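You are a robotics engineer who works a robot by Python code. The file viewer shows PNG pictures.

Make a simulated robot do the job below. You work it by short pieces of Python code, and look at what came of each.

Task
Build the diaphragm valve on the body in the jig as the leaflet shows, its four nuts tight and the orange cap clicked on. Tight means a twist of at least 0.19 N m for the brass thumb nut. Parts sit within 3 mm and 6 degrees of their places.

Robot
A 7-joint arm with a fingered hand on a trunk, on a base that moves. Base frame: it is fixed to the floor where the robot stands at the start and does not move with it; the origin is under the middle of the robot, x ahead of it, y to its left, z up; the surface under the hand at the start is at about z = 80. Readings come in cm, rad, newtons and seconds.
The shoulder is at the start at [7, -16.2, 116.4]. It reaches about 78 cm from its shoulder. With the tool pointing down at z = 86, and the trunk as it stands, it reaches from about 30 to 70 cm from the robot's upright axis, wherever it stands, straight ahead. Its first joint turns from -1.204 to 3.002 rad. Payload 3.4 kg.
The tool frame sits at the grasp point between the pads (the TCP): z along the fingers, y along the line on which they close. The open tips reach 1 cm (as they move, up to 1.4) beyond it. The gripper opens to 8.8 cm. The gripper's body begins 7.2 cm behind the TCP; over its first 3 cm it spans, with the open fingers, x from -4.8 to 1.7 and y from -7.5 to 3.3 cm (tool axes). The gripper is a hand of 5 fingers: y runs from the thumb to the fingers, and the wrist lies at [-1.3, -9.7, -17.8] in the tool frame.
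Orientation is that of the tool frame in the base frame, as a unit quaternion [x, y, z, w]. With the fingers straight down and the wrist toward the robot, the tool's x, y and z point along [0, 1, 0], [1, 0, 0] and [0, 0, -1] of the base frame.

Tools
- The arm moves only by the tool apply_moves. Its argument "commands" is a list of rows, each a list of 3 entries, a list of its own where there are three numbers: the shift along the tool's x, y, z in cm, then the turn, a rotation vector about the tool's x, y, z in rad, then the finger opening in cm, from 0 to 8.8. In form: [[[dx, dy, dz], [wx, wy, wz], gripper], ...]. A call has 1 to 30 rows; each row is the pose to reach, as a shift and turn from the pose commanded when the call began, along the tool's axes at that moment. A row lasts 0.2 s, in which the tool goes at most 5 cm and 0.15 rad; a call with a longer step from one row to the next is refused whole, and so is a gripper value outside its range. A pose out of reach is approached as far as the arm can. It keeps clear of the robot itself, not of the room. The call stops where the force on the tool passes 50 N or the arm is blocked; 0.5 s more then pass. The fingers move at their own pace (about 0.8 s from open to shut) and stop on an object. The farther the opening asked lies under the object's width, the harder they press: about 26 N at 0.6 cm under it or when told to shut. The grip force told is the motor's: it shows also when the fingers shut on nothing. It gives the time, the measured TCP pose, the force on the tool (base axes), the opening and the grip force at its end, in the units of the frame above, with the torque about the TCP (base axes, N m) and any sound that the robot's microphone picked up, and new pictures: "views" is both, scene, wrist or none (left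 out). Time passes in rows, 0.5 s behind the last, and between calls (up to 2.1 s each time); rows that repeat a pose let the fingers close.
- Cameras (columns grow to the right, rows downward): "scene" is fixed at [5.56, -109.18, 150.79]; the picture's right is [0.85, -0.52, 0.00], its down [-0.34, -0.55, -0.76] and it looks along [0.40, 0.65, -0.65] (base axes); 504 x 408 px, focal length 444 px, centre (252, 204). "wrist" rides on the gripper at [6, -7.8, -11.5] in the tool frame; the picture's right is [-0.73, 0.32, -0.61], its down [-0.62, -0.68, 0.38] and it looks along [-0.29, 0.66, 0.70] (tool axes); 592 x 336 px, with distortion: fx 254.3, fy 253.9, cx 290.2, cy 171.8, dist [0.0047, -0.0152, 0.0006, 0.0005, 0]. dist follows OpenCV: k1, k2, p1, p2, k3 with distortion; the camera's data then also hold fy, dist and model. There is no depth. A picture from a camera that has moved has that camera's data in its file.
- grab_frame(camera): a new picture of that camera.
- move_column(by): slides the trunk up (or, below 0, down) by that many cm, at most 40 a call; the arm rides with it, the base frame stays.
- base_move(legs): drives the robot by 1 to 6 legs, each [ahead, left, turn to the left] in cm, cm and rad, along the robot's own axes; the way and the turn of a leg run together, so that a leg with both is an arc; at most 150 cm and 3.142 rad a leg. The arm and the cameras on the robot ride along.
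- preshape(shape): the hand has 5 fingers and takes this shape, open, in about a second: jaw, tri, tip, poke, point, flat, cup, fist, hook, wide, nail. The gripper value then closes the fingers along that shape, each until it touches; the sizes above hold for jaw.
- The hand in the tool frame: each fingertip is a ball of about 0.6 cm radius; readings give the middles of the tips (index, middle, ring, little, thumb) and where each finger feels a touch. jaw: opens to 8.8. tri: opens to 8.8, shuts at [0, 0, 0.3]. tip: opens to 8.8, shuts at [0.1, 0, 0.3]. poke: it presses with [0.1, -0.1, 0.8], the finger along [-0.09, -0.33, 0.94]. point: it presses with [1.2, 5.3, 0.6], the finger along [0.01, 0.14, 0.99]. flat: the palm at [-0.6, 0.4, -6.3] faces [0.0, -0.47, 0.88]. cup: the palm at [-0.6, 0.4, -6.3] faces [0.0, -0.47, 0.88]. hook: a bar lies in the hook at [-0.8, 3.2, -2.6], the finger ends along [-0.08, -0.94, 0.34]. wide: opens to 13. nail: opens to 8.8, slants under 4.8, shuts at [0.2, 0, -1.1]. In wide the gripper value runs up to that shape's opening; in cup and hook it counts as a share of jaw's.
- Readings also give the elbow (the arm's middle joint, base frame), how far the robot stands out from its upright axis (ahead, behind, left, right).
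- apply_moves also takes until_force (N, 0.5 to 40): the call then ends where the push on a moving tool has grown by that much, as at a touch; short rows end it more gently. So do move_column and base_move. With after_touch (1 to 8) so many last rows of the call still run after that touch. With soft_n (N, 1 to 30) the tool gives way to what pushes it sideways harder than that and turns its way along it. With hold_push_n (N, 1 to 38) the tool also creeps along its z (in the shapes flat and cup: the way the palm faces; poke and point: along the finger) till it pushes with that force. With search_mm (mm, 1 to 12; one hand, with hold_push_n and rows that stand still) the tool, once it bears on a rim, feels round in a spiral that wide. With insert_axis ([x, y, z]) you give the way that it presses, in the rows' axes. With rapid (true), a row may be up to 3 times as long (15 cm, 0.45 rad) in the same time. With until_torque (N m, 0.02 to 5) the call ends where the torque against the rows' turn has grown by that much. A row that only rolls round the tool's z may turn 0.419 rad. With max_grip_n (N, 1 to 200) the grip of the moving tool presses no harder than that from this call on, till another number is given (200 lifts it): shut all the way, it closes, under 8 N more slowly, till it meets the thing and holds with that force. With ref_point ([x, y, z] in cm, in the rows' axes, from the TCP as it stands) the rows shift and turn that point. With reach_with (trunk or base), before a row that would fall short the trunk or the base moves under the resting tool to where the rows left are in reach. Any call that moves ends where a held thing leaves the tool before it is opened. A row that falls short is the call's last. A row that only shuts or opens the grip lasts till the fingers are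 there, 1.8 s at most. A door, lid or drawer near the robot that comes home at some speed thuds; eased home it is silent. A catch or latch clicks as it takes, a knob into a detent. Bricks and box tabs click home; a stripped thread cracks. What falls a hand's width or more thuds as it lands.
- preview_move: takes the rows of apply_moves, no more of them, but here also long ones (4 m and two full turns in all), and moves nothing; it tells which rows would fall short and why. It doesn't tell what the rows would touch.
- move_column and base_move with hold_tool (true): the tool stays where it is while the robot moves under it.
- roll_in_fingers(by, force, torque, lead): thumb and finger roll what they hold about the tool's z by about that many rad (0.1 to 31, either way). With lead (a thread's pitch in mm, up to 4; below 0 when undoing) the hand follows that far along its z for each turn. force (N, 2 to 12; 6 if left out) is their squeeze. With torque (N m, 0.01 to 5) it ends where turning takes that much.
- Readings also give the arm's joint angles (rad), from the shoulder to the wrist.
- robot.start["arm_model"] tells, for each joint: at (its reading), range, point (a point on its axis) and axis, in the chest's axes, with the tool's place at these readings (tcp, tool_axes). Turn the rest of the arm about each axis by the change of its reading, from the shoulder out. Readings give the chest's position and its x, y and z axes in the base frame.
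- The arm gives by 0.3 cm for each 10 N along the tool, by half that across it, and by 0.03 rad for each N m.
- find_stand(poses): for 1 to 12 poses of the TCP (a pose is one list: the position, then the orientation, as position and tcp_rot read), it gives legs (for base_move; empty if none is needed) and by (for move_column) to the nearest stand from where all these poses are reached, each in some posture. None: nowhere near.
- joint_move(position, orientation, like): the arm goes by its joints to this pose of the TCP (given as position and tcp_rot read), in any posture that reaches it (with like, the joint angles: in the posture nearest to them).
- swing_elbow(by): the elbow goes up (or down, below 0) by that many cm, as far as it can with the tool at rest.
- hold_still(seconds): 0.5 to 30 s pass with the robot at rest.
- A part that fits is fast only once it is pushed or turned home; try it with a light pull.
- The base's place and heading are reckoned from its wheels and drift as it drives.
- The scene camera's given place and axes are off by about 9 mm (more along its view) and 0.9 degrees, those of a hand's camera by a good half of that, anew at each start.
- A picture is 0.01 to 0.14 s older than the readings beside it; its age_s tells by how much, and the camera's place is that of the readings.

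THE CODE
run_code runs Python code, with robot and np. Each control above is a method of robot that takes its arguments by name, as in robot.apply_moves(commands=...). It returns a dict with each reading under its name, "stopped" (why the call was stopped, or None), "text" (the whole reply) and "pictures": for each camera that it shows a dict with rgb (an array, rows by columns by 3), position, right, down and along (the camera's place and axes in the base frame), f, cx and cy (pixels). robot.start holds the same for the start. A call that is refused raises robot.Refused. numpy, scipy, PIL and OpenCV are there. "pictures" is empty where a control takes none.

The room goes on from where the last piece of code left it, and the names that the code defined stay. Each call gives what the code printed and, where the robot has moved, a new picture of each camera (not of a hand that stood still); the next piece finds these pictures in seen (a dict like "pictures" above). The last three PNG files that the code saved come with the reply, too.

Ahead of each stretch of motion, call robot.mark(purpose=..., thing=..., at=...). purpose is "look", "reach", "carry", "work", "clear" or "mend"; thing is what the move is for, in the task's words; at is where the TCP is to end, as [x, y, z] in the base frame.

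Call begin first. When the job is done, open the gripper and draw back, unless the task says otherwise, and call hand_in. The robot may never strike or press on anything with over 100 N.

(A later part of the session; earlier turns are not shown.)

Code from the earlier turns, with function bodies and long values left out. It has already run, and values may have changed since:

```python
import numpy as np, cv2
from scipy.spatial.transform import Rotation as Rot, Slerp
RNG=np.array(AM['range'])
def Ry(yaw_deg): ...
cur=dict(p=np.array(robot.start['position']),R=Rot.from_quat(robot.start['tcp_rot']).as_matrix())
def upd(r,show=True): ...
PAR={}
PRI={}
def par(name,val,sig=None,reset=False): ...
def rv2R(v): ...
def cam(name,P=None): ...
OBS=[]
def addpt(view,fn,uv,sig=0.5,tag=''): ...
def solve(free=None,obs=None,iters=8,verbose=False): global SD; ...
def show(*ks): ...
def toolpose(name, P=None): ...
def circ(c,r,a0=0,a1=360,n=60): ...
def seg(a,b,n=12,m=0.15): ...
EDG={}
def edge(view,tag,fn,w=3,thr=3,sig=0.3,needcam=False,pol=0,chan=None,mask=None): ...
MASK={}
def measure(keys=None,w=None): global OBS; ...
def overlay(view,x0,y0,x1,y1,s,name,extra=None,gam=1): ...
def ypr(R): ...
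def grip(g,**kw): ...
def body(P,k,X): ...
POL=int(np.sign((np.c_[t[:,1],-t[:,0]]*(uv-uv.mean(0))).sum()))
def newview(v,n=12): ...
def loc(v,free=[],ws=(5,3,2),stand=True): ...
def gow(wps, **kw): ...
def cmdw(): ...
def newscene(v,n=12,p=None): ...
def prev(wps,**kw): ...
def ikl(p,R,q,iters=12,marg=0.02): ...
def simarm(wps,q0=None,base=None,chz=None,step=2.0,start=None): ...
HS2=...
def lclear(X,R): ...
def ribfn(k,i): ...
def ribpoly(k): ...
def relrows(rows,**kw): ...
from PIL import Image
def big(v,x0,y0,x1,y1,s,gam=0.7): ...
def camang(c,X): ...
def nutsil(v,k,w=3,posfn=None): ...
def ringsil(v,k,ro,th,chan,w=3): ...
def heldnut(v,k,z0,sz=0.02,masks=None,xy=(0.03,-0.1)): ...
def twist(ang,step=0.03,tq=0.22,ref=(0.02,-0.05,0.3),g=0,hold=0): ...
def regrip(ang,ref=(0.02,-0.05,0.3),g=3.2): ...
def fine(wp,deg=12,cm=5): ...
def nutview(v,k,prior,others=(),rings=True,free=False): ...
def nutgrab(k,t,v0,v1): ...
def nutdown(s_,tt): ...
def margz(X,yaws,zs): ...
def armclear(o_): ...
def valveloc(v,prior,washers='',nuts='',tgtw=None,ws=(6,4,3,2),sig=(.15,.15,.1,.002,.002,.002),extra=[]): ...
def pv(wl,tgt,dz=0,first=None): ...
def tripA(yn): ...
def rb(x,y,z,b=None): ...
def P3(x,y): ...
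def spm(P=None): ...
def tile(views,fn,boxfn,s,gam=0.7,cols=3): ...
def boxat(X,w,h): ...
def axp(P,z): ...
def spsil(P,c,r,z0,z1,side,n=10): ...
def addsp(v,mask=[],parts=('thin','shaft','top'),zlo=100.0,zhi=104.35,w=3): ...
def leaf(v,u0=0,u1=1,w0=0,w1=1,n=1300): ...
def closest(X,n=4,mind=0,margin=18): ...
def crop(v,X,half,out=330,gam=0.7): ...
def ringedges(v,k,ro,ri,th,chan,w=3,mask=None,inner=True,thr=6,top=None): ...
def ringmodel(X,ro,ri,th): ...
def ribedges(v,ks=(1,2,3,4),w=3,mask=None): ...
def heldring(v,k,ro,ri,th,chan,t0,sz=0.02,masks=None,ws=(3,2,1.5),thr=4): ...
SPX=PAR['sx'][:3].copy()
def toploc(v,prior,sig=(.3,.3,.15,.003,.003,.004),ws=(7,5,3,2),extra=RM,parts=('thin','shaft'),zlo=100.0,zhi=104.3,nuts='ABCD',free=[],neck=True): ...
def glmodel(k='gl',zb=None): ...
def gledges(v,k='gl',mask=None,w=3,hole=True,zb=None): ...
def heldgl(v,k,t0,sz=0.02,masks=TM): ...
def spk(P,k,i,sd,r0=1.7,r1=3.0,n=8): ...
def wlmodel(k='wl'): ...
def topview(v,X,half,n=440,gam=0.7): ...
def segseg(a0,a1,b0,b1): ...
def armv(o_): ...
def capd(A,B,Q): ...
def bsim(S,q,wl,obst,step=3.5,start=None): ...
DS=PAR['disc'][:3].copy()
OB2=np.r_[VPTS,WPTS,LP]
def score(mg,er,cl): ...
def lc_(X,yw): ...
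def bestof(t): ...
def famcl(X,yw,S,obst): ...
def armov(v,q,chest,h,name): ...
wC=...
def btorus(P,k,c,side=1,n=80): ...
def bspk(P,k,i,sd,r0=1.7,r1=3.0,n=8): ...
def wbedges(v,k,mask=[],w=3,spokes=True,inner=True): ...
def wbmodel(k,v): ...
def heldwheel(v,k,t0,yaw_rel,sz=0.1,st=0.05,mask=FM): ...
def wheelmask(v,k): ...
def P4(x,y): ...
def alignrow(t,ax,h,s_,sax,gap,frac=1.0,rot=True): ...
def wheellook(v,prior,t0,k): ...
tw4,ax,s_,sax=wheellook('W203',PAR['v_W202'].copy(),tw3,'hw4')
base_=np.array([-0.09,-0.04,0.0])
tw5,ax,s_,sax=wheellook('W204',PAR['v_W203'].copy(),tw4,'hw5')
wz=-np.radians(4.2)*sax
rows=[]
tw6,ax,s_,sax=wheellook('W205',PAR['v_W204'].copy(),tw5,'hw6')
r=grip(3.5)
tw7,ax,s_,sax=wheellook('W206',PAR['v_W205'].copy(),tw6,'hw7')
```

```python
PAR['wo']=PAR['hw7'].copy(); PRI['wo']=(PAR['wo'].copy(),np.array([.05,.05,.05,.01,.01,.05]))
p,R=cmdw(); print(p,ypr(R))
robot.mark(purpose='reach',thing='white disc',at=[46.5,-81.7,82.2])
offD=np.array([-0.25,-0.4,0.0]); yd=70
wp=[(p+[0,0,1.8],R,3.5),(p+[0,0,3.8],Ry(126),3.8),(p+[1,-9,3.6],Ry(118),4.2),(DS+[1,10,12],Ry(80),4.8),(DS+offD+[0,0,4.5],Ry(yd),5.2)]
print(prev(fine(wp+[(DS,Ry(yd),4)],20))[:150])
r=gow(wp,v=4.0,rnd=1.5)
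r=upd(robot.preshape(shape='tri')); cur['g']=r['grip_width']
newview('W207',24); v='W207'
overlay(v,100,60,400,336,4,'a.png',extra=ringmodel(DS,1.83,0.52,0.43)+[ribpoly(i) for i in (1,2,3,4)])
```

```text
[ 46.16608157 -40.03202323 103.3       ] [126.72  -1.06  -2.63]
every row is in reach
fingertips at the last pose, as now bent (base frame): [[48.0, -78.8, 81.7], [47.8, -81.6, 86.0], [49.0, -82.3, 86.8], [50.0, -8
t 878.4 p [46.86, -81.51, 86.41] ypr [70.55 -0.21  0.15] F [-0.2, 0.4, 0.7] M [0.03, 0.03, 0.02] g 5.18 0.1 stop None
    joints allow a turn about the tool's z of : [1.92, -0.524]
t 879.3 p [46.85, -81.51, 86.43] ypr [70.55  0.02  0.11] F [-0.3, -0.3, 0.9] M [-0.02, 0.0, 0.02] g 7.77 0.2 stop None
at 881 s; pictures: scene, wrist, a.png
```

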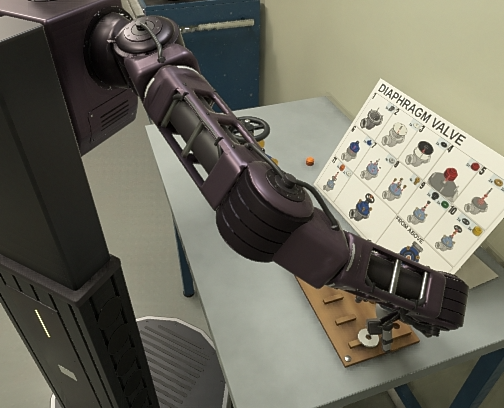

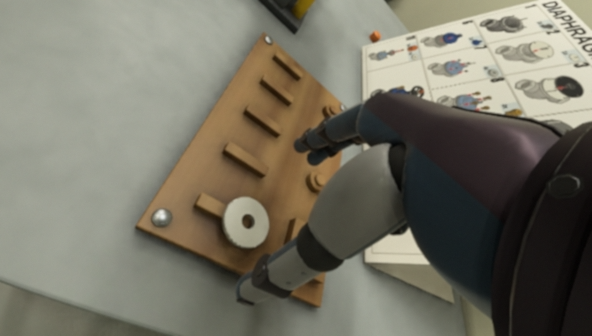

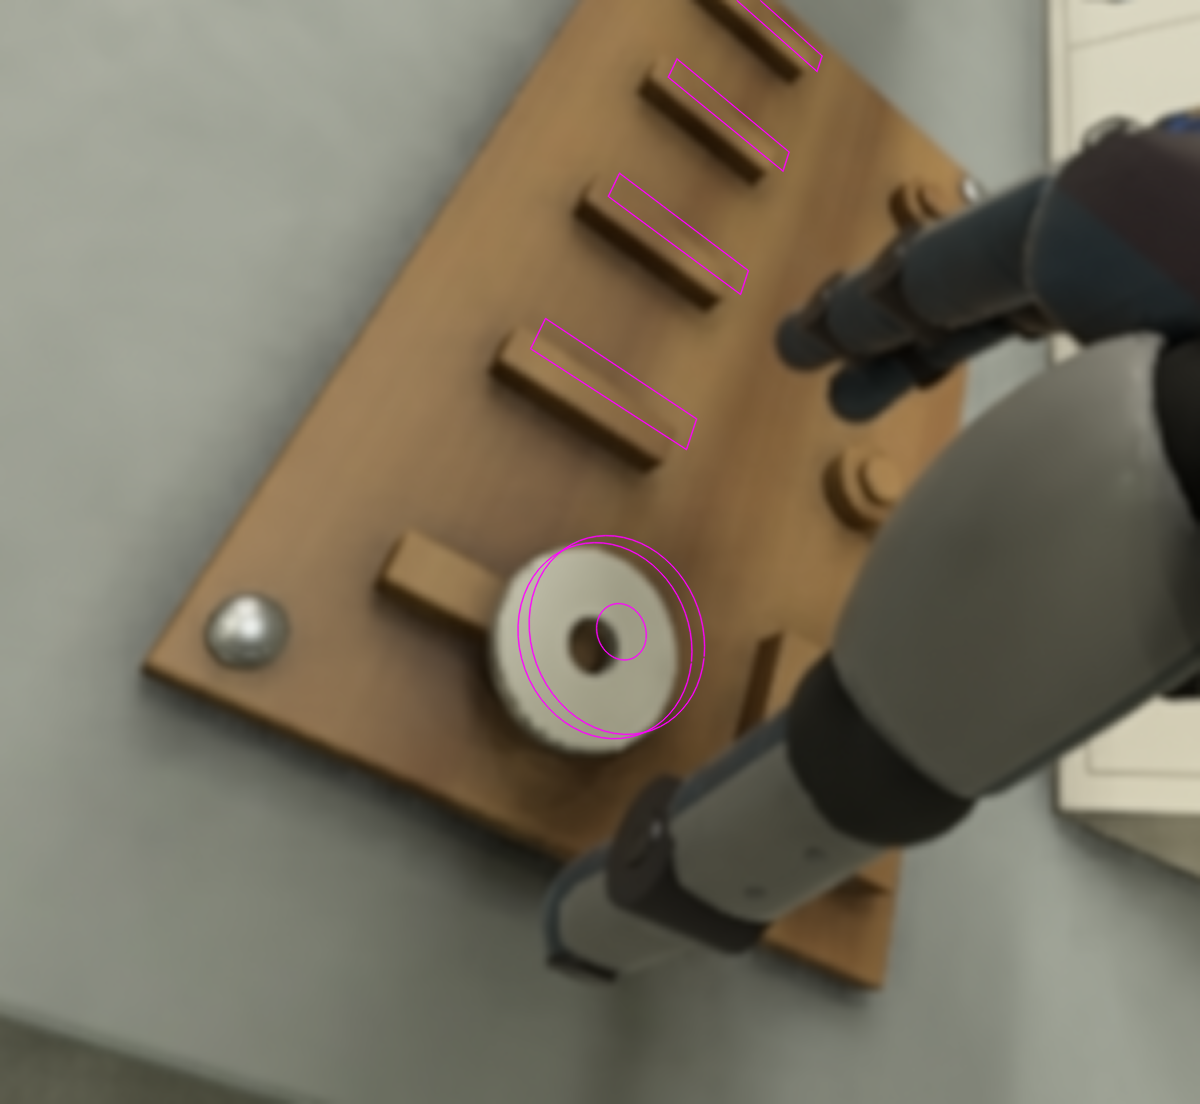

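```python
v='W207'; PRI['v_'+v]=(np.array([0.4,0.3,0.1,0,0,0]),np.array([.4,.4,.15,.004,.004,.004])); PAR['v_'+v][:]=PRI['v_'+v][0]
def P5(x,y): return (100+(x+0.5)/4-0.5,60+(y+0.5)/4-0.5)
addpt(v,lambda P:P['disc'][:3][None],P5(593,646),sig=0.4,tag='ptd'); addpt(v,lambda P:ribfn(4,2)(P)[None],P5(506,360),sig=1,tag='ptr')
solve(free=['v_'+v],obs=[o_ for o_ in OBS if o_['view']==v and o_['tag']=='ptd']); OBS[:]=[o_ for o_ in OBS if o_['view']!=v]
par('dk',[1.83,0.5,0.42],[.05,.05,.1],reset=True)
DCH=[0,0.3,0.7]
def dedges(v,k,w=3,mask=None,top=None):
    top=top or (lambda P:P[k][:3]); a=camang(cam(v),top(PAR))
    edge(v,k+'_df',lambda P:circ(top(P)-[0,0,0.02],P['dk'][0],a+95,a+265,26),w=w,thr=8,chan=DCH,pol=-POL,mask=mask)
    edge(v,k+'_dn',lambda P:circ(top(P)-[0,0,P['dk'][2]-0.02],P['dk'][0],a-80,a+80,26),w=w,thr=8,chan=DCH,pol=-POL,mask=mask)
    edge(v,k+'_di',lambda P:circ(top(P),P['dk'][1],a-80,a+80,14),w=w,thr=8,chan=DCH,pol=POL,mask=mask)
dedges(v,'disc'); ribedges(v); loc(v,stand=False,ws=(3,2,1.5))
DV=['W86','W119','W87','W120','W35','W207']
for vv_ in DV[:-1]: dedges(vv_,'disc')
for w in (3,2):
    measure(lambda k:k[1].startswith('disc_d'),w=w); solve(free=['dk','disc','v_W207'],obs=[o_ for o_ in OBS if o_['tag'].startswith('disc_d') or o_['view']=='W207'])
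show('dk','disc','v_W207'); print(DS)
o,R=toolpose(v); t=R.T@(PAR['disc'][:3]-o); print(t,ypr(R))
Image.fromarray(tile(DV,lambda:ringmodel(PAR['disc'],*PAR['dk']),boxat(PAR['disc'][:3],110,110),4)).save('a.png')
```

```text
fit: n 2 median|r| 0.006
fit: n 164 median|r| 0.289
fit: n 154 median|r| 0.191
fit: n 151 median|r| 0.202
v_W207 [ 0.3805  0.46    0.2395 -0.0081 -0.0029 -0.0001] +- [0.058 0.026 0.053 0.002 0.003 0.001]
fit: n 414 median|r| 0.337
fit: n 394 median|r| 0.315
dk [1.779 0.529 0.421] +- [0.003 0.003 0.012]
disc [ 46.465 -81.386  82.222] +- [0.002 0.002 0.006]
v_W207 [ 0.4179  0.4047  0.21   -0.0064 -0.0027  0.0016] +- [0.059 0.028 0.054 0.002 0.003 0.001]
[ 46.43446708 -81.37400722  82.16786025]
[0.04251988 0.05200385 4.47597556] [70.08  0.22 -0.12]
at 881 s; pictures: t.png, a.png
```

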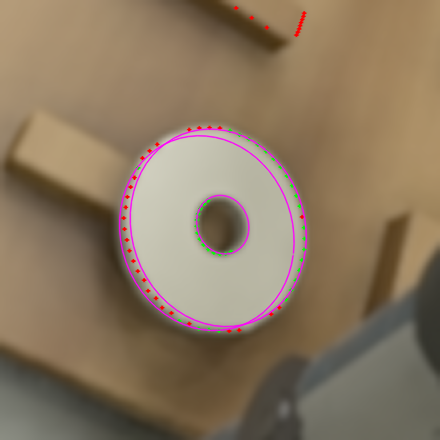

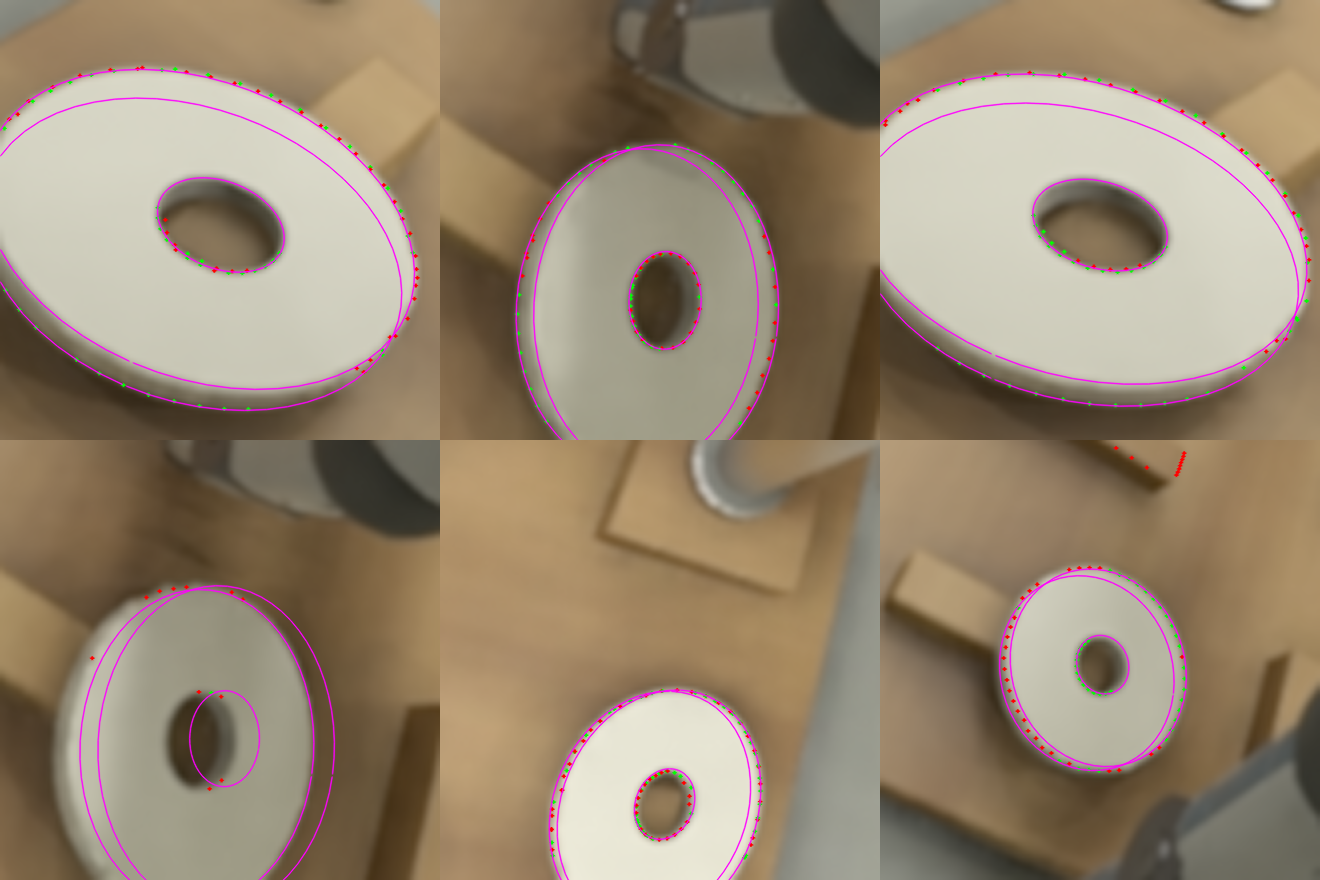

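```python
OBS[:]=[o_ for o_ in OBS if not (o_['view']=='W120' and o_['tag'].startswith('disc_d'))]
for k in [k for k in EDG if k[0]=='W120' and k[1].startswith('disc_d')]: del EDG[k]
PAR['disc'][2]=82.19; PRI['disc']=(PAR['disc'].copy(),np.array([.1,.1,.02]))
solve(free=['dk','disc','v_W207'],obs=[o_ for o_ in OBS if o_['tag'].startswith('disc_d') or o_['view']=='W207']); show('dk','disc','v_W207')
DS=PAR['disc'][:3].copy(); o,R=toolpose('W207'); t=R.T@(DS-o); print(t)
d=t-[0.0,-0.03,1.0]
r=relrows([[[float(d[0]*f),float(d[1]*f),float(d[2]*f2)],[0,0,0],g] for f,f2,g in ((0.5,0.25,6.5),(1,0.6,5.2),(1,0.88,4.8),(1,1,4.8))])
newview('W208',32); v='W208'
PRI['v_'+v]=(PAR['v_W207'].copy(),np.array([.15,.15,.12,.002,.002,.002])); PAR['v_'+v][:]=PAR['v_W207']
dedges(v,'disc'); ribedges(v); loc(v,stand=False,ws=(4,2,1.5))
o,R=toolpose(v); t=R.T@(DS-o); print(t,ypr(R),r['fingertips'])
overlay(v,130,30,400,290,4,'a.png',extra=ringmodel(DS,*PAR['dk'])+[ribpoly(i) for i in (1,2,3,4)],gam=0.7)
```

```text
fit: n 382 median|r| 0.294
dk [1.78  0.527 0.413] +- [0.003 0.003 0.011]
disc [ 46.465 -81.386  82.217] +- [0.002 0.002 0.005]
v_W207 [ 0.4201  0.4014  0.207  -0.0062 -0.0026  0.0016] +- [0.059 0.028 0.054 0.002 0.003 0.001]
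[0.04243644 0.05198781 4.47824728]
t 884.4 p [46.85, -81.39, 83.05] ypr [70.55  0.02  0.11] F [0.4, -0.2, 0.0] M [0.0, 0.04, -0.03] g 4.81 0.2 stop None
    joints allow a turn about the tool's z of : [1.92, -0.349]
fit: n 144 median|r| 0.287
fit: n 129 median|r| 0.2
fit: n 135 median|r| 0.206
v_W208 [ 0.4962  0.3906  0.1374 -0.006  -0.0029  0.004 ] +- [0.028 0.017 0.037 0.001 0.002 0.001]
[ 0.00979165 -0.10778994  0.99155593] [70.16  0.21 -0.14] [[0.7, 3.0, 0.41], [-0.68, 3.08, 0.32], [-2.14, -0.61, -4.7], [-2.98, -0.65, -5.21], [0.01, -3.01, 0.29]]
at 884 s; pictures: scene, wrist, a.png
```

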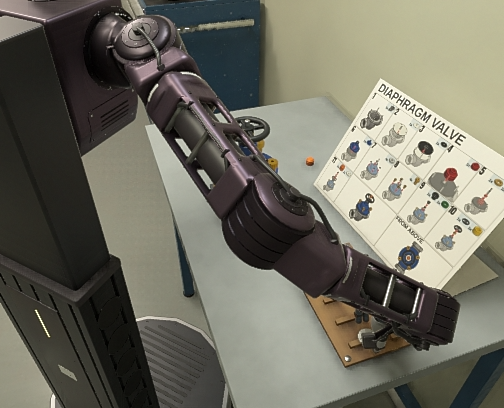

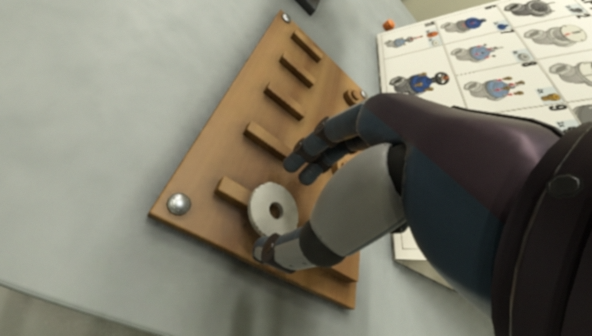

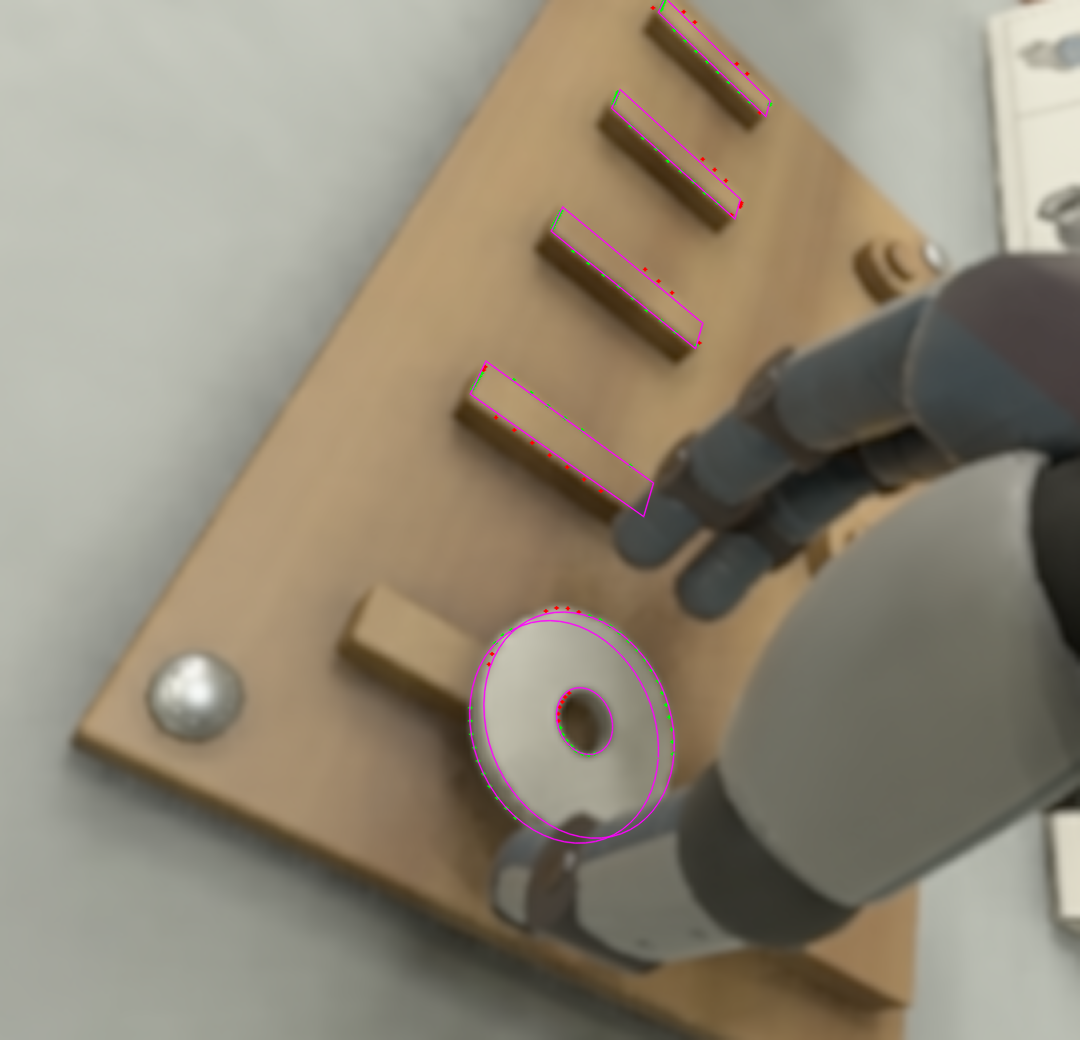

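```python
r=relrows([[[0.0,-0.04,0.6],[0,0,0],4.5],[[0.0,-0.05,1.0],[0,0,0],4.3]])
def disclook(v,prior):
    newview(v,32); PRI['v_'+v]=(np.array(prior).copy(),np.array([.12,.12,.1,.002,.002,.002])); PAR['v_'+v][:]=prior
    dedges(v,'disc'); ribedges(v); loc(v,stand=False,ws=(4,2,1.5))
    o,R=toolpose(v); t=R.T@(DS-o); print(t,ypr(R),cur['r']['fingertips'])
    overlay(v,130,30,400,290,4,'a.png',extra=ringmodel(DS,*PAR['dk'])+[ribpoly(i) for i in (1,2,3,4)],gam=0.7); return t
t=disclook('W209',PAR['v_W208'])
```

```text
t 885.3 p [46.94, -81.4, 82.08] ypr [70.55  0.04  0.23] F [-0.6, -0.1, 0.6] M [0.0, 0.03, -0.01] g 4.2 0.0 stop None
    joints allow a turn about the tool's z of : [1.396, -0.175]
fit: n 110 median|r| 0.443
fit: n 92 median|r| 0.217
fit: n 92 median|r| 0.231
v_W209 [ 0.4544  0.5244  0.0235 -0.0052 -0.0026  0.0029] +- [0.034 0.022 0.047 0.002 0.002 0.001]
[ 0.0435578  -0.32040835 -0.09015175] [70.18  0.18 -0.11] [[0.72, 2.67, 0.29], [-0.69, 2.73, 0.4], [-2.14, -0.61, -4.7], [-2.98, -0.65, -5.21], [0.06, -2.78, 0.11]]
at 885 s; pictures: scene, wrist, a.png
```

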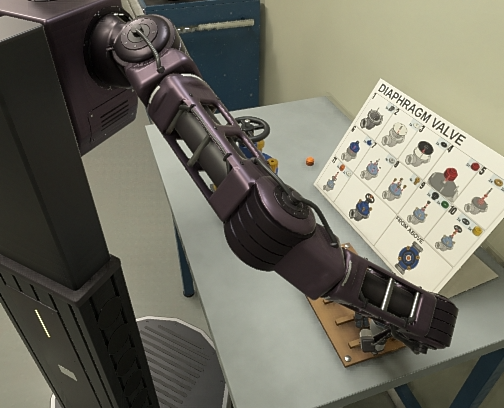

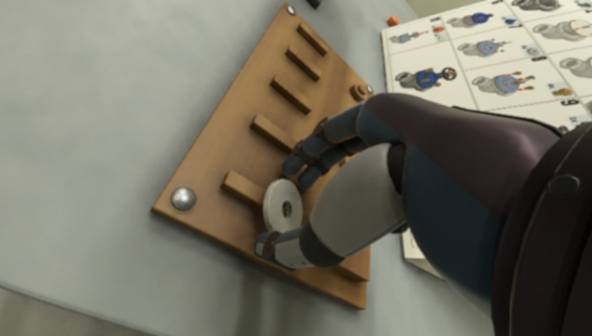

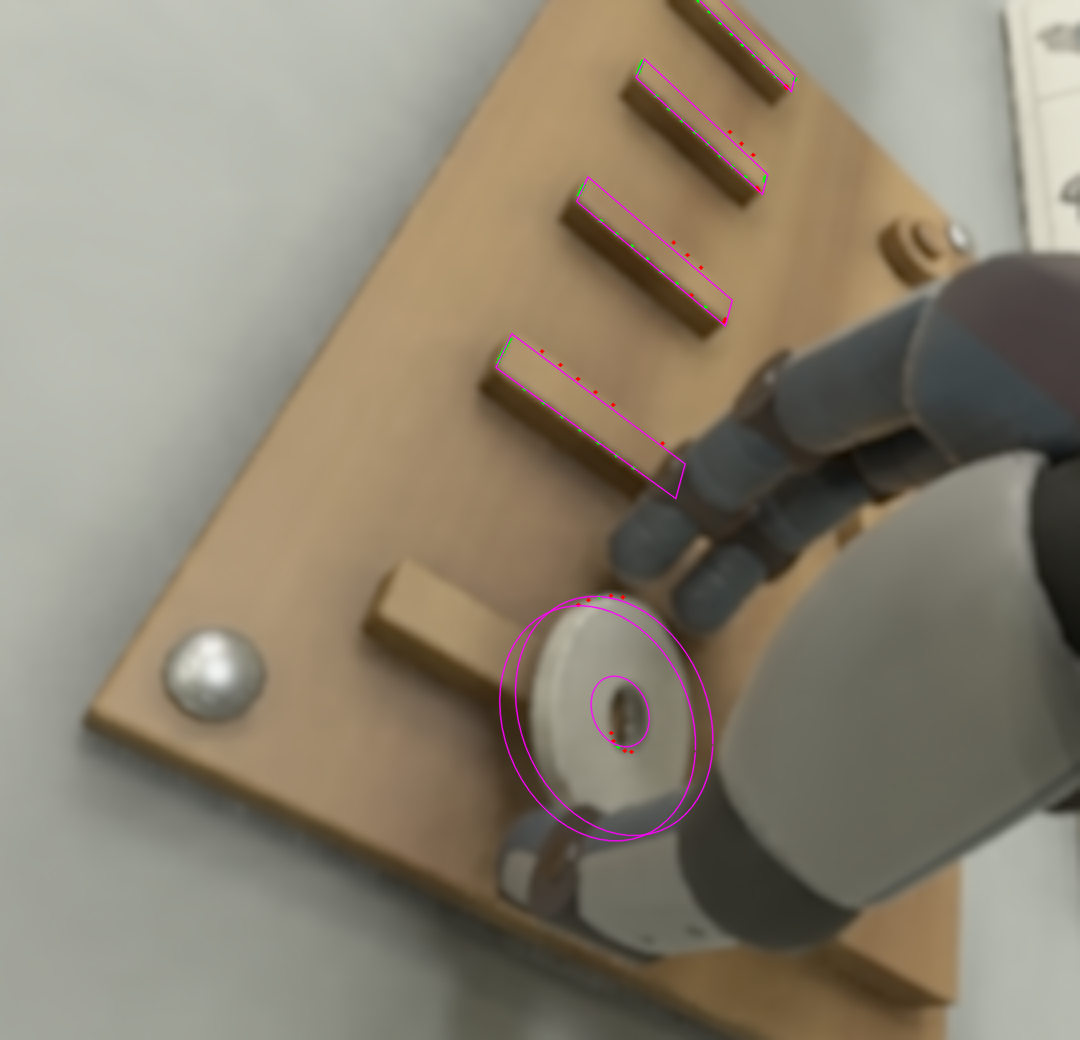

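```python
newscene('S209',32)
Image.fromarray(np.hstack([big('W208',215,165,325,275,6,0.6),big('W209',215,165,325,275,6,0.6)])).save('a.png')
Image.fromarray(np.hstack([big('S196',340,310,400,370,11,0.7),big('S209',340,310,400,370,11,0.7)])).save('b.png')
print(cur['r'].get('touch'),cur['r']['text'])
Image.fromarray(np.hstack([crop(v,DS-[0,0,0.6],4,440) for v in ('W86','W87','W85')])).save('c.png')
```

```text
None time: 885.3
position: [46.94, -81.4, 82.08]
tcp_rot: [0.169, 0.986, 0.0, -0.002]
wrist_force: [-0.6, -0.1, 0.6]
moment: [0.0, 0.03, -0.01]
grip_width: 4.2
grasp_force: 0.0
shape: tri
fingertips: [[0.72, 2.67, 0.29], [-0.69, 2.73, 0.4], [-2.14, -0.61, -4.7], [-2.98, -0.65, -5.21], [0.06, -2.78, 0.11]]
joint angles: [2.079, 2.215, -2.501, 0.976, 2.267, -1.23, -2.096]
elbow: [28.03, -76.73, 114.33]
joints allow a turn about the tool's z of: [1.396, -0.175]
trunk travel left (down, up): [-73.0, 21.0]
robot x, y, heading: [11.9, -37.5, 0.548]
stands out: [26.1, 26.1, 26.1, 67.7]
chest position: [11.88, -37.72, 124.58]
chest axes: [[0.8532, 0.5215, 0.0011], [-0.5215, 0.8532, 0.0027], [0.0005, -0.0029, 1.0]]
at 885 s; pictures: a.png, b.png, c.png
```

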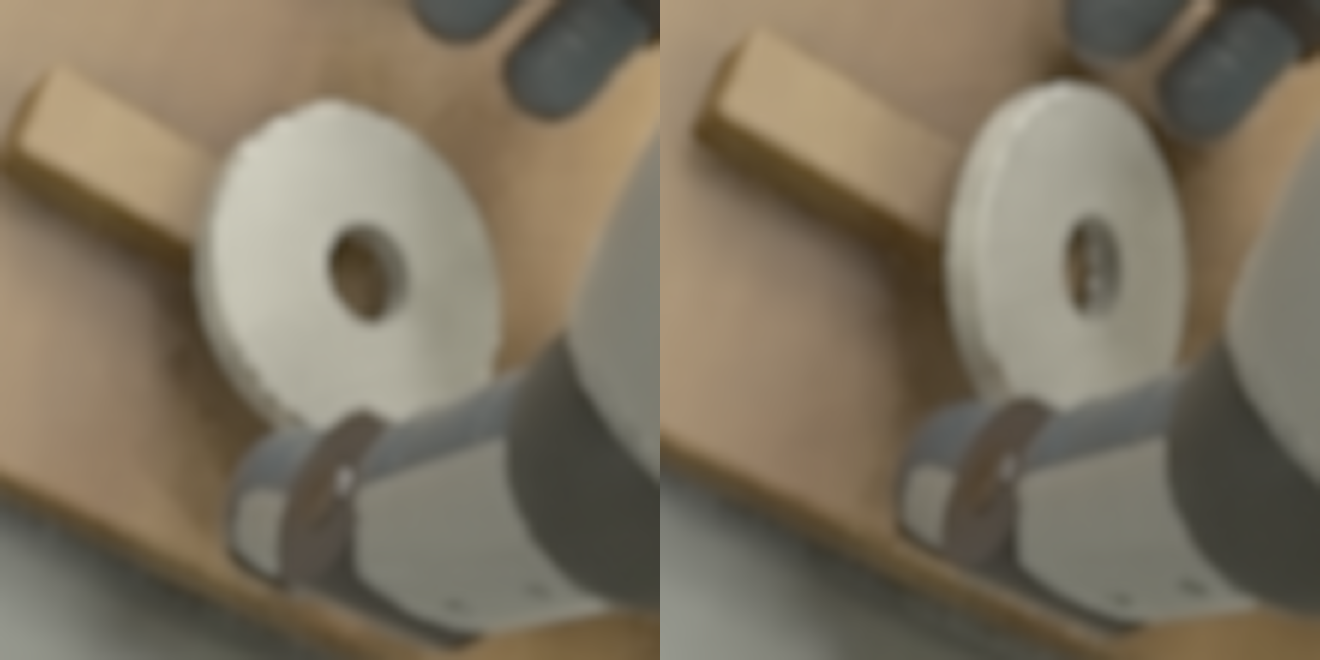

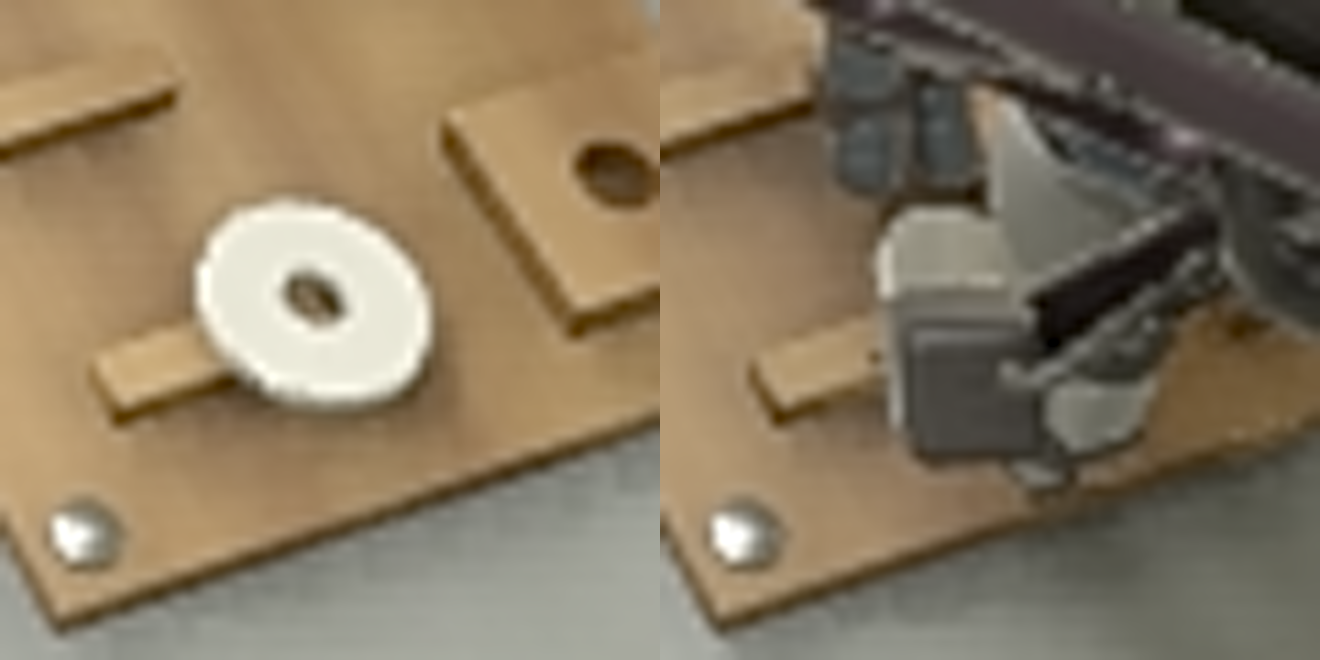

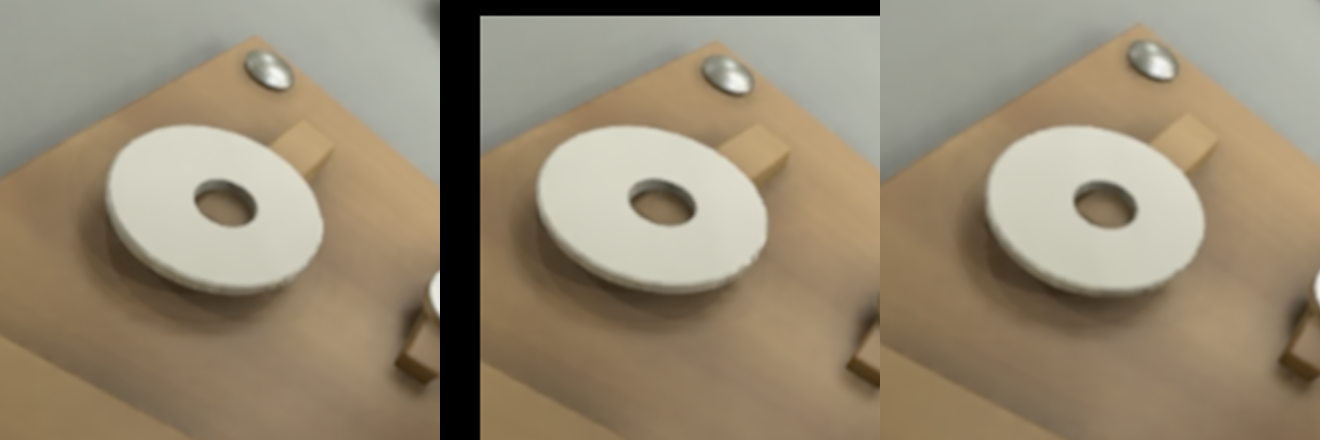

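```python
def bdedges(v,k,w=3,mask=None):
    c=cam(v); Rb=rv2R([PAR[k][3],PAR[k][4],0]); dl=Rb.T@(c['position']-PAR[k][:3]); a=np.degrees(np.arctan2(dl[1],dl[0]))
    edge(v,k+'_df',lambda P:body(P,k,circ([0,0,-0.02],P['dk'][0],a+95,a+265,26)),w=w,thr=6,chan=DCH,pol=-POL,mask=mask)
    edge(v,k+'_dn',lambda P:body(P,k,circ([0,0,-P['dk'][2]+0.02],P['dk'][0],a-85,a+85,26)),w=w,thr=6,chan=DCH,pol=-POL,mask=mask)
    edge(v,k+'_di',lambda P:body(P,k,circ([0,0,0],P['dk'][1],a-80,a+80,14)),w=w,thr=6,chan=DCH,pol=POL,mask=mask)
def bdmodel(k): d=PAR['dk']; return [body(PAR,k,circ([0,0,0],d[0],0,359)),body(PAR,k,circ([0,0,0],d[1],0,359)),body(PAR,k,circ([0,0,-d[2]],d[0],0,359))]
v='W209'
OBS[:]=[o_ for o_ in OBS if not (o_['view']==v and o_['tag'].startswith('disc_'))]
for k in [k for k in EDG if k[0]==v and k[1].startswith('disc_')]: del EDG[k]
# add the fifth rib and the board's screw as near landmarks, placed from the two earlier views
par('rib5',[44.77,-80.86,-0.196],[.1,.1,.01],reset=True)
def rib5edges(v,mask):
    edge(v,'r5a',lambda P:seg(ribfn(5,2)(P),ribfn(5,3)(P),8,0.15),w=3,thr=4,sig=0.4,mask=mask)
    edge(v,'r5b',lambda P:seg(ribfn(5,2)(P),ribfn(5,2)(P)*0.6+ribfn(5,1)(P)*0.4,8,0.1),w=3,thr=4,sig=0.4,mask=mask)
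for vv_ in ('W207','W208','W192'): rib5edges(vv_,[])
for w in (3,2): measure(lambda k:k[1] in('r5a','r5b'),w=w); solve(free=['rib5'])
show('rib5')
rib5edges(v,[]); loc(v,stand=False,ws=(3,2,1.5))
par('dt',[DS[0]+0.2,DS[1]+0.1,82.1,-0.05,0.38,0],[.5,.5,.5,.5,.5,1e-4],reset=True)
TMK=[np.array([(252,245),(258,231),(276,229),(300,225),(315,225),(315,270),(252,270)])]
m0=MASK[v]; MASK[v]=TMK; bdedges(v,'dt')
for w in (5,3,2,1.5): measure(lambda q:q[0]==v and q[1].startswith('dt_'),w=w); solve(free=['dt'])
MASK[v]=m0; show('dt')
n_=rv2R([PAR['dt'][3],PAR['dt'][4],0])@[0,0,1.]; print('tilt',np.degrees(np.arccos(n_[2])),'toward',np.degrees(np.arctan2(n_[1],n_[0])),'lowest',bdmodel('dt')[2][:,2].min())
print([np.round((ribfn(5,i)(PAR)-PAR['dt'][:3])@n_,2) for i in (0,1)],ribpoly(5))
o,R=toolpose(v); print(R.T@(PAR['dt'][:3]-o),R.T@-n_)
overlay(v,215,165,325,275,9,'a.png',extra=bdmodel('dt')+[ribpoly(5)],gam=0.6)
overlay('S209',340,310,400,370,12,'b.png',extra=bdmodel('dt')+[ribpoly(5)],gam=0.6)
```

```text
fit: n 35 median|r| 0.178
fit: n 48 median|r| 0.178
rib5 [ 44.732 -81.06   -0.195] +- [0.006 0.01  0.008]
fit: n 97 median|r| 0.138
fit: n 98 median|r| 0.16
fit: n 96 median|r| 0.16
v_W209 [ 0.3934  0.3638  0.1237 -0.0055 -0.0026  0.0028] +- [0.026 0.018 0.048 0.002 0.002 0.001]
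fit: n 53 median|r| 0.226
fit: n 49 median|r| 0.08
fit: n 50 median|r| 0.082
fit: n 50 median|r| 0.082
dt [ 46.614 -81.577  82.262   0.122   0.361  -0.   ] +- [0.041 0.036 0.063 0.006 0.006 0.   ]
tilt 21.822891857427198 toward -18.619396784373397 lowest 81.21641738418269
[np.float64(-0.51), np.float64(-0.47)] [[ 46.72991802 -81.01325805  81.73825182]
 [ 46.562004   -81.86247214  81.73825182]
 [ 42.73499463 -81.10576246  81.73825182]
 [ 42.90290865 -80.25654837  81.73825182]
 [ 46.72991802 -81.01325805  81.73825182]]
[-0.16467133 -0.27278977 -0.03733703] [ 0.37345448 -0.00465784  0.92763681]
at 885 s; pictures: a.png, b.png
```

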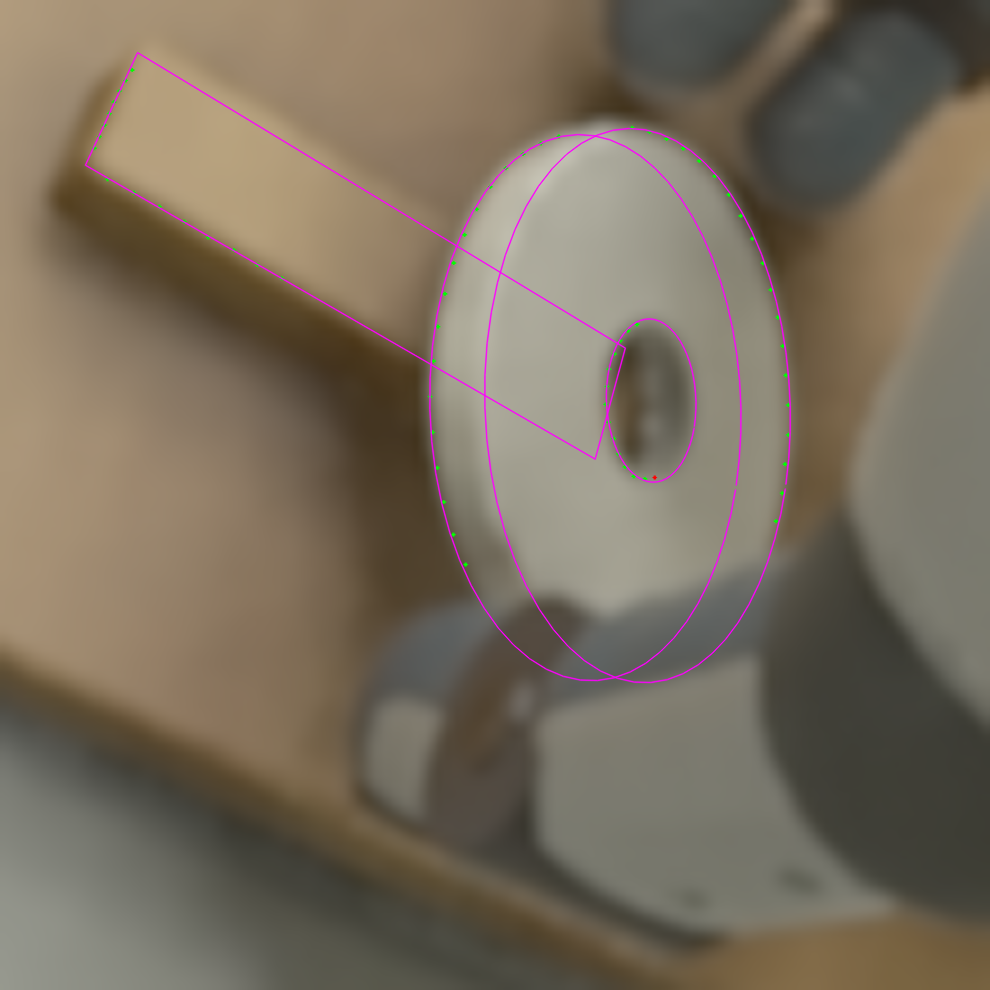

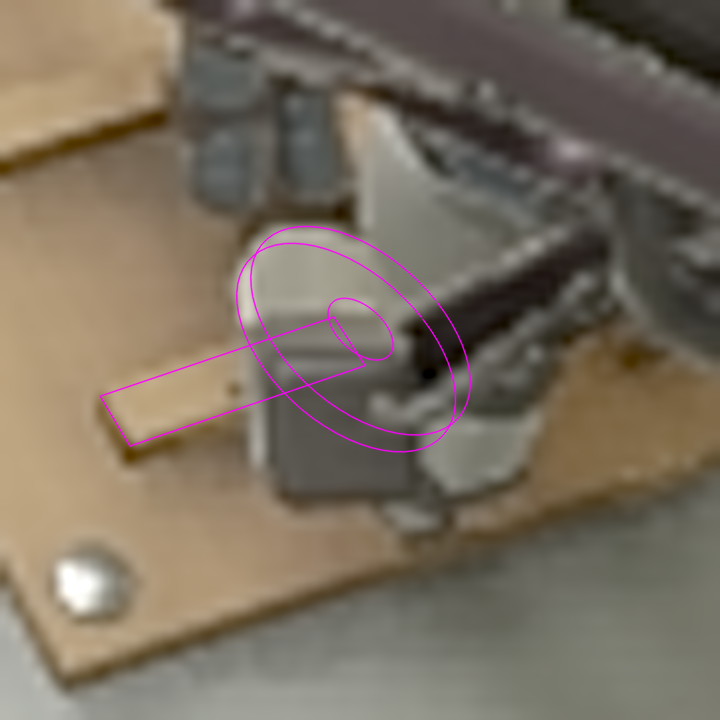

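```python
td=np.array([-0.2,-0.21,0.05]); axd=R.T@-n_
w=np.cross([0,0,1.],axd); w=w/np.linalg.norm(w)*np.arccos(axd[2]); print(w)
def tiltrows(td,w,tgt,n=4,g=5.2):
    rows=[[[0,0,0],[0,0,0],g]]
    for f in np.arange(1,n+1)/n:
        cur_t=td+(np.array(tgt)-td)*f; d=td-rv2R(w*f)@cur_t; rows.append([[float(x) for x in d],[float(x) for x in w*f],g])
    return rows
rows=tiltrows(td,w,[0,-0.08,0.12]); print(robot.preview_move(commands=rows)['text'])
p,Rc_=cmdw(); Rn=Rc_@rv2R(w); print(ypr(Rn),lclear(p,Rn))
o_=simarm([(p,Rn)]); print(o_[-1][1].round(2),o_[-1][2],o_[-1][3].round(1))
P_=HS2[:,:3]@Rn.T+p; print(np.c_[P_,HS2[:,3]][np.argsort(P_[:,2]-HS2[:,3])[:6]].round(1))
```

```text
[ 0.00477355  0.3827317  -0.        ]
would fall short: row 4, 5 (row 4: joint 3, 6 at its end (1 is at the shoulder); short by 0.4 cm and 0.14 rad; no clear posture reaches the last pose from here; it does with the base -7.1 cm ahead and -7.1 to the left; it does with the tool turned by [-0.227, -0.122, 0.07] rad about the base axes; with reach_with the robot looks for a place from which the rows are in reach)
fingertips at the last pose, as now bent (base frame): [[47.3, -78.8, 82.0], [48.5, -79.2, 81.4], [50.4, -83.4, 85.6], [51.4, -83.8, 85.8], [46.1, -84.2, 81.9]]
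[70.05  0.27 21.93] (np.float64(9.06), np.int64(15))
[ 2.82  2.05 -2.55  0.14  1.77 -1.39 -2.16] 9.765898864573328 [[ 22.7 -41.7 124.6]
 [ 26.2 -47.4 124.6]
 [ 27.9 -55.6 120.6]
 [ 34.6 -74.  111.1]
 [ 37.6 -81.4 107.3]
 [ 48.6 -93.3 100. ]
 [ 49.  -91.3  95. ]]
[[ 47.1 -79.9  83.1   0.6]
 [ 45.9 -83.2  83.3   0.7]
 [ 46.7 -80.6  83.2   0.6]
 [ 45.8 -83.7  83.3   0.7]
 [ 45.5 -85.1  83.5   0.8]
 [ 47.5 -79.4  84.4   0.8]]
at 885 s; pictures: scene, wrist
```

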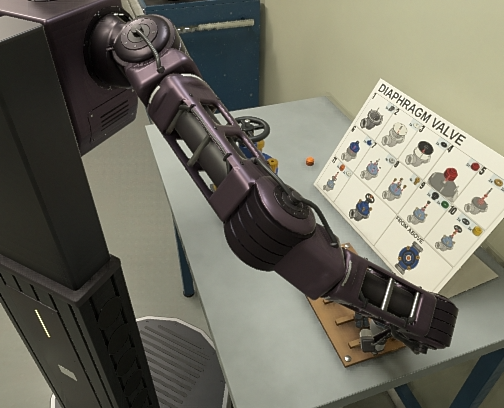

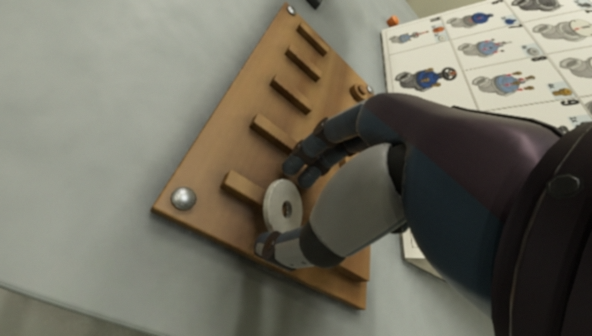

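```python
def bsimR(S,q,wl,obst,p0,R0_,step=3.0):
    n=len(S); q=np.tile(q,(n,1)) if np.ndim(q)==1 else q.copy()
    Rh=Rot.from_euler('z',S[:,2:3]).as_matrix(); B=np.c_[S[:,0],S[:,1],S[:,3]]
    mg=np.full(n,9.); er=np.zeros(n); cl=np.full(n,99.)
    for X,Rb in wl:
        Rb=Ry(Rb) if np.isscalar(Rb) else Rb; X=np.array(X,float); rv=Rot.from_matrix(R0_.T@Rb).as_rotvec(); m=max(int(max(np.linalg.norm(X-p0)/step,np.linalg.norm(rv)/0.12)),2)
        for s in np.arange(1,m+1)/m:
            Xi=p0+s*(X-p0); Ri=R0_@rv2R(s*rv)
            q,e,P=ikl(np.einsum('nji,nj->ni',Rh,Xi-B),Rh.transpose(0,2,1)@Ri,q,iters=5)
            P=np.einsum('nij,nkj->nki',Rh,P)+B[:,None]
            mg=np.minimum(mg,np.minimum(q-RNG[:,0],RNG[:,1]-q).min(1)); er=np.maximum(er,e)
            cl=np.minimum.reduce([cl,capd(P[:,2],P[:,3],obst)-7.0,capd(P[:,3],P[:,5],obst)-5.5])
        p0,R0_=X,Rb
    return q,mg,er,cl
p,Rc_=cmdw(); S0_=np.array([11.9,-37.5,0.548,124.6])
SS_=np.array([(x,y,h,z) for x in (6,9,12,14) for y in (-41,-44,-47,-50,-53) for h in (0.1,0.25,0.4,0.548,0.7) for z in (118.6,124.6,130.6)])
SS_=SS_[(((SS_[:,0]-29.04)*-0.977+(SS_[:,1]+39.63)*0.211)>12)&(np.hypot(SS_[:,0]-25,SS_[:,1]+79)>31)]
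q=np.array(cur['r']['joint angles']); ph=p+[0,0,2.5]
for f in (0.25,0.5,0.75,1): q,_,_,_=bsimR(S0_+f*(SS_-S0_),q,[(ph,Rc_)],OB2,ph,Rc_)
q1_,mg1,er1,cl1=bsimR(SS_,q,[(ph,Rn),(p,Rn),(p+[0,0,3],Rn),(p+[0,3,8],75)],OB2,ph,Rc_)
q2_,mg2,er2,cl2=bsimR(SS_,q1_,[(SPX+[1,-10,2.5],118),(SPX+[0,0,2],123),(SPX+[0,0,-1],123),(SPX+[0,0,2],123)],OB2,p+[0,3,8],Ry(75))
q3_,mg3,er3,cl3=bsimR(SS_,q2_,wC,OB2,SPX+[0,0,2],Ry(123))
ok=(np.maximum.reduce([er1,er2,er3])<0.3)
sc_=np.where(ok,np.minimum.reduce([mg1,mg2,mg3]),-1)*(cl3>3)
for i in np.argsort(-sc_)[:14]: print(SS_[i],mg1[i].round(2),mg2[i].round(2),mg3[i].round(2),cl3[i].round(1))
print()
sc_=np.where((np.maximum(er1,er2)<0.3),np.minimum(mg1,mg2),-1)
for i in np.argsort(-sc_)[:6]: print(SS_[i],mg1[i].round(2),mg2[i].round(2),mg3[i].round(2),er3[i].round(1),cl3[i].round(1))
```

```text
[  9.    -50.      0.548 118.6  ] 0.14 0.14 0.2 3.2
[ 12.  -50.    0.4 118.6] 0.15 0.13 0.28 3.7
[ 14.   -50.     0.25 118.6 ] 0.14 0.11 0.36 4.0
[ 12.  -47.    0.4 118.6] 0.1 0.16 0.26 3.7
[  9.    -47.      0.548 118.6  ] 0.09 0.1 0.19 3.2
[ 14.  -44.    0.4 118.6] 0.09 0.12 0.15 3.8
[ 14.   -47.     0.25 118.6 ] 0.09 0.14 0.3 4.1
[ 14.  -47.    0.4 118.6] 0.15 0.08 0.16 3.8
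[ 12.    -50.      0.548 118.6  ] 0.19 0.09 0.07 3.5
[ 12.    -47.      0.548 118.6  ] 0.16 0.12 0.07 3.5
[ 12.    -44.      0.548 118.6  ] 0.06 0.12 0.07 3.4
[ 14.  -50.    0.4 118.6] 0.18 0.05 0.18 3.9
[ 12.   -47.     0.25 118.6 ] 0.04 0.22 0.19 3.4
[ 12.  -44.    0.4 118.6] 0.02 0.12 0.23 3.6

[  9.    -50.      0.548 118.6  ] 0.14 0.14 0.2 0.0 3.2
[ 14.  -50.    0.1 118.6] 0.13 0.18 0.02 23.7 6.0
[ 12.  -50.    0.4 118.6] 0.15 0.13 0.28 0.0 3.7
[  6.  -53.    0.7 118.6] 0.17 0.12 0.14 0.0 2.5
[ 12.    -47.      0.548 118.6  ] 0.16 0.12 0.07 0.0 3.5
[  9.  -50.    0.7 118.6] 0.12 0.11 0.05 0.0 3.0
at 885 s; pictures: none, as the robot has not moved
```

```python
p,Rc_=cmdw(); ph=p+[0,0,2.5]
wT=[(ph,Rc_),(ph,Rn),(p,Rn),(p+[0,0,3],Rn),(p+[0,3,8],75),(SPX+[1,-10,2.5],118),(SPX+[0,0,2],123),(SPX+[0,0,-1],123),(SPX+[0,0,2],123)]
for Ns,dz in (((12,-50,0.4),-6),((12,-48,0.45),-6),((12,-48,0.45),0),((9.5,-47.3,0.548),0),((11,-50,0.548),0),((12,-52,0.45),0),((12,-50,0.4),0),((12,-50,0.4),-3)):
    a_=pv(wT,Ns,dz,first=[(ph,Rc_,5)]); b_=pv(wT[-3:]+wC,Ns,dz,first=[(ph,Rc_,5),(p+[0,10,12],Ry(80),5)])
    print(Ns,dz,a_[1].split('\n')[0][:120],'|',b_[1].split('\n')[0][:120])
```

```text
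(12, -50, 0.4) -6 every row is in reach | every row is in reach
(12, -48, 0.45) -6 every row is in reach | every row is in reach
(12, -48, 0.45) 0 would fall short: row 4 (row 4: joint 3, 6 at its end (1 is at the shoulder); short by 2.6 cm and 0.0 rad; another postu | every row is in reach
(9.5, -47.3, 0.548) 0 would fall short: row 4 (row 4: joint 3, 6 at its end (1 is at the shoulder); short by 2.0 cm and 0.0 rad; another postu | every row is in reach
(11, -50, 0.548) 0 every row is in reach | every row is in reach
(12, -52, 0.45) 0 would fall short: row 4 (row 4: joint 3, 5 at its end (1 is at the shoulder); short by 1.4 cm and 0.0 rad; another postu | every row is in reach
(12, -50, 0.4) 0 would fall short: row 4 (row 4: joint 3, 5 at its end (1 is at the shoulder); short by 1.8 cm and 0.0 rad; another postu | every row is in reach
(12, -50, 0.4) -3 every row is in reach | every row is in reach
at 885 s; pictures: scene, wrist
```

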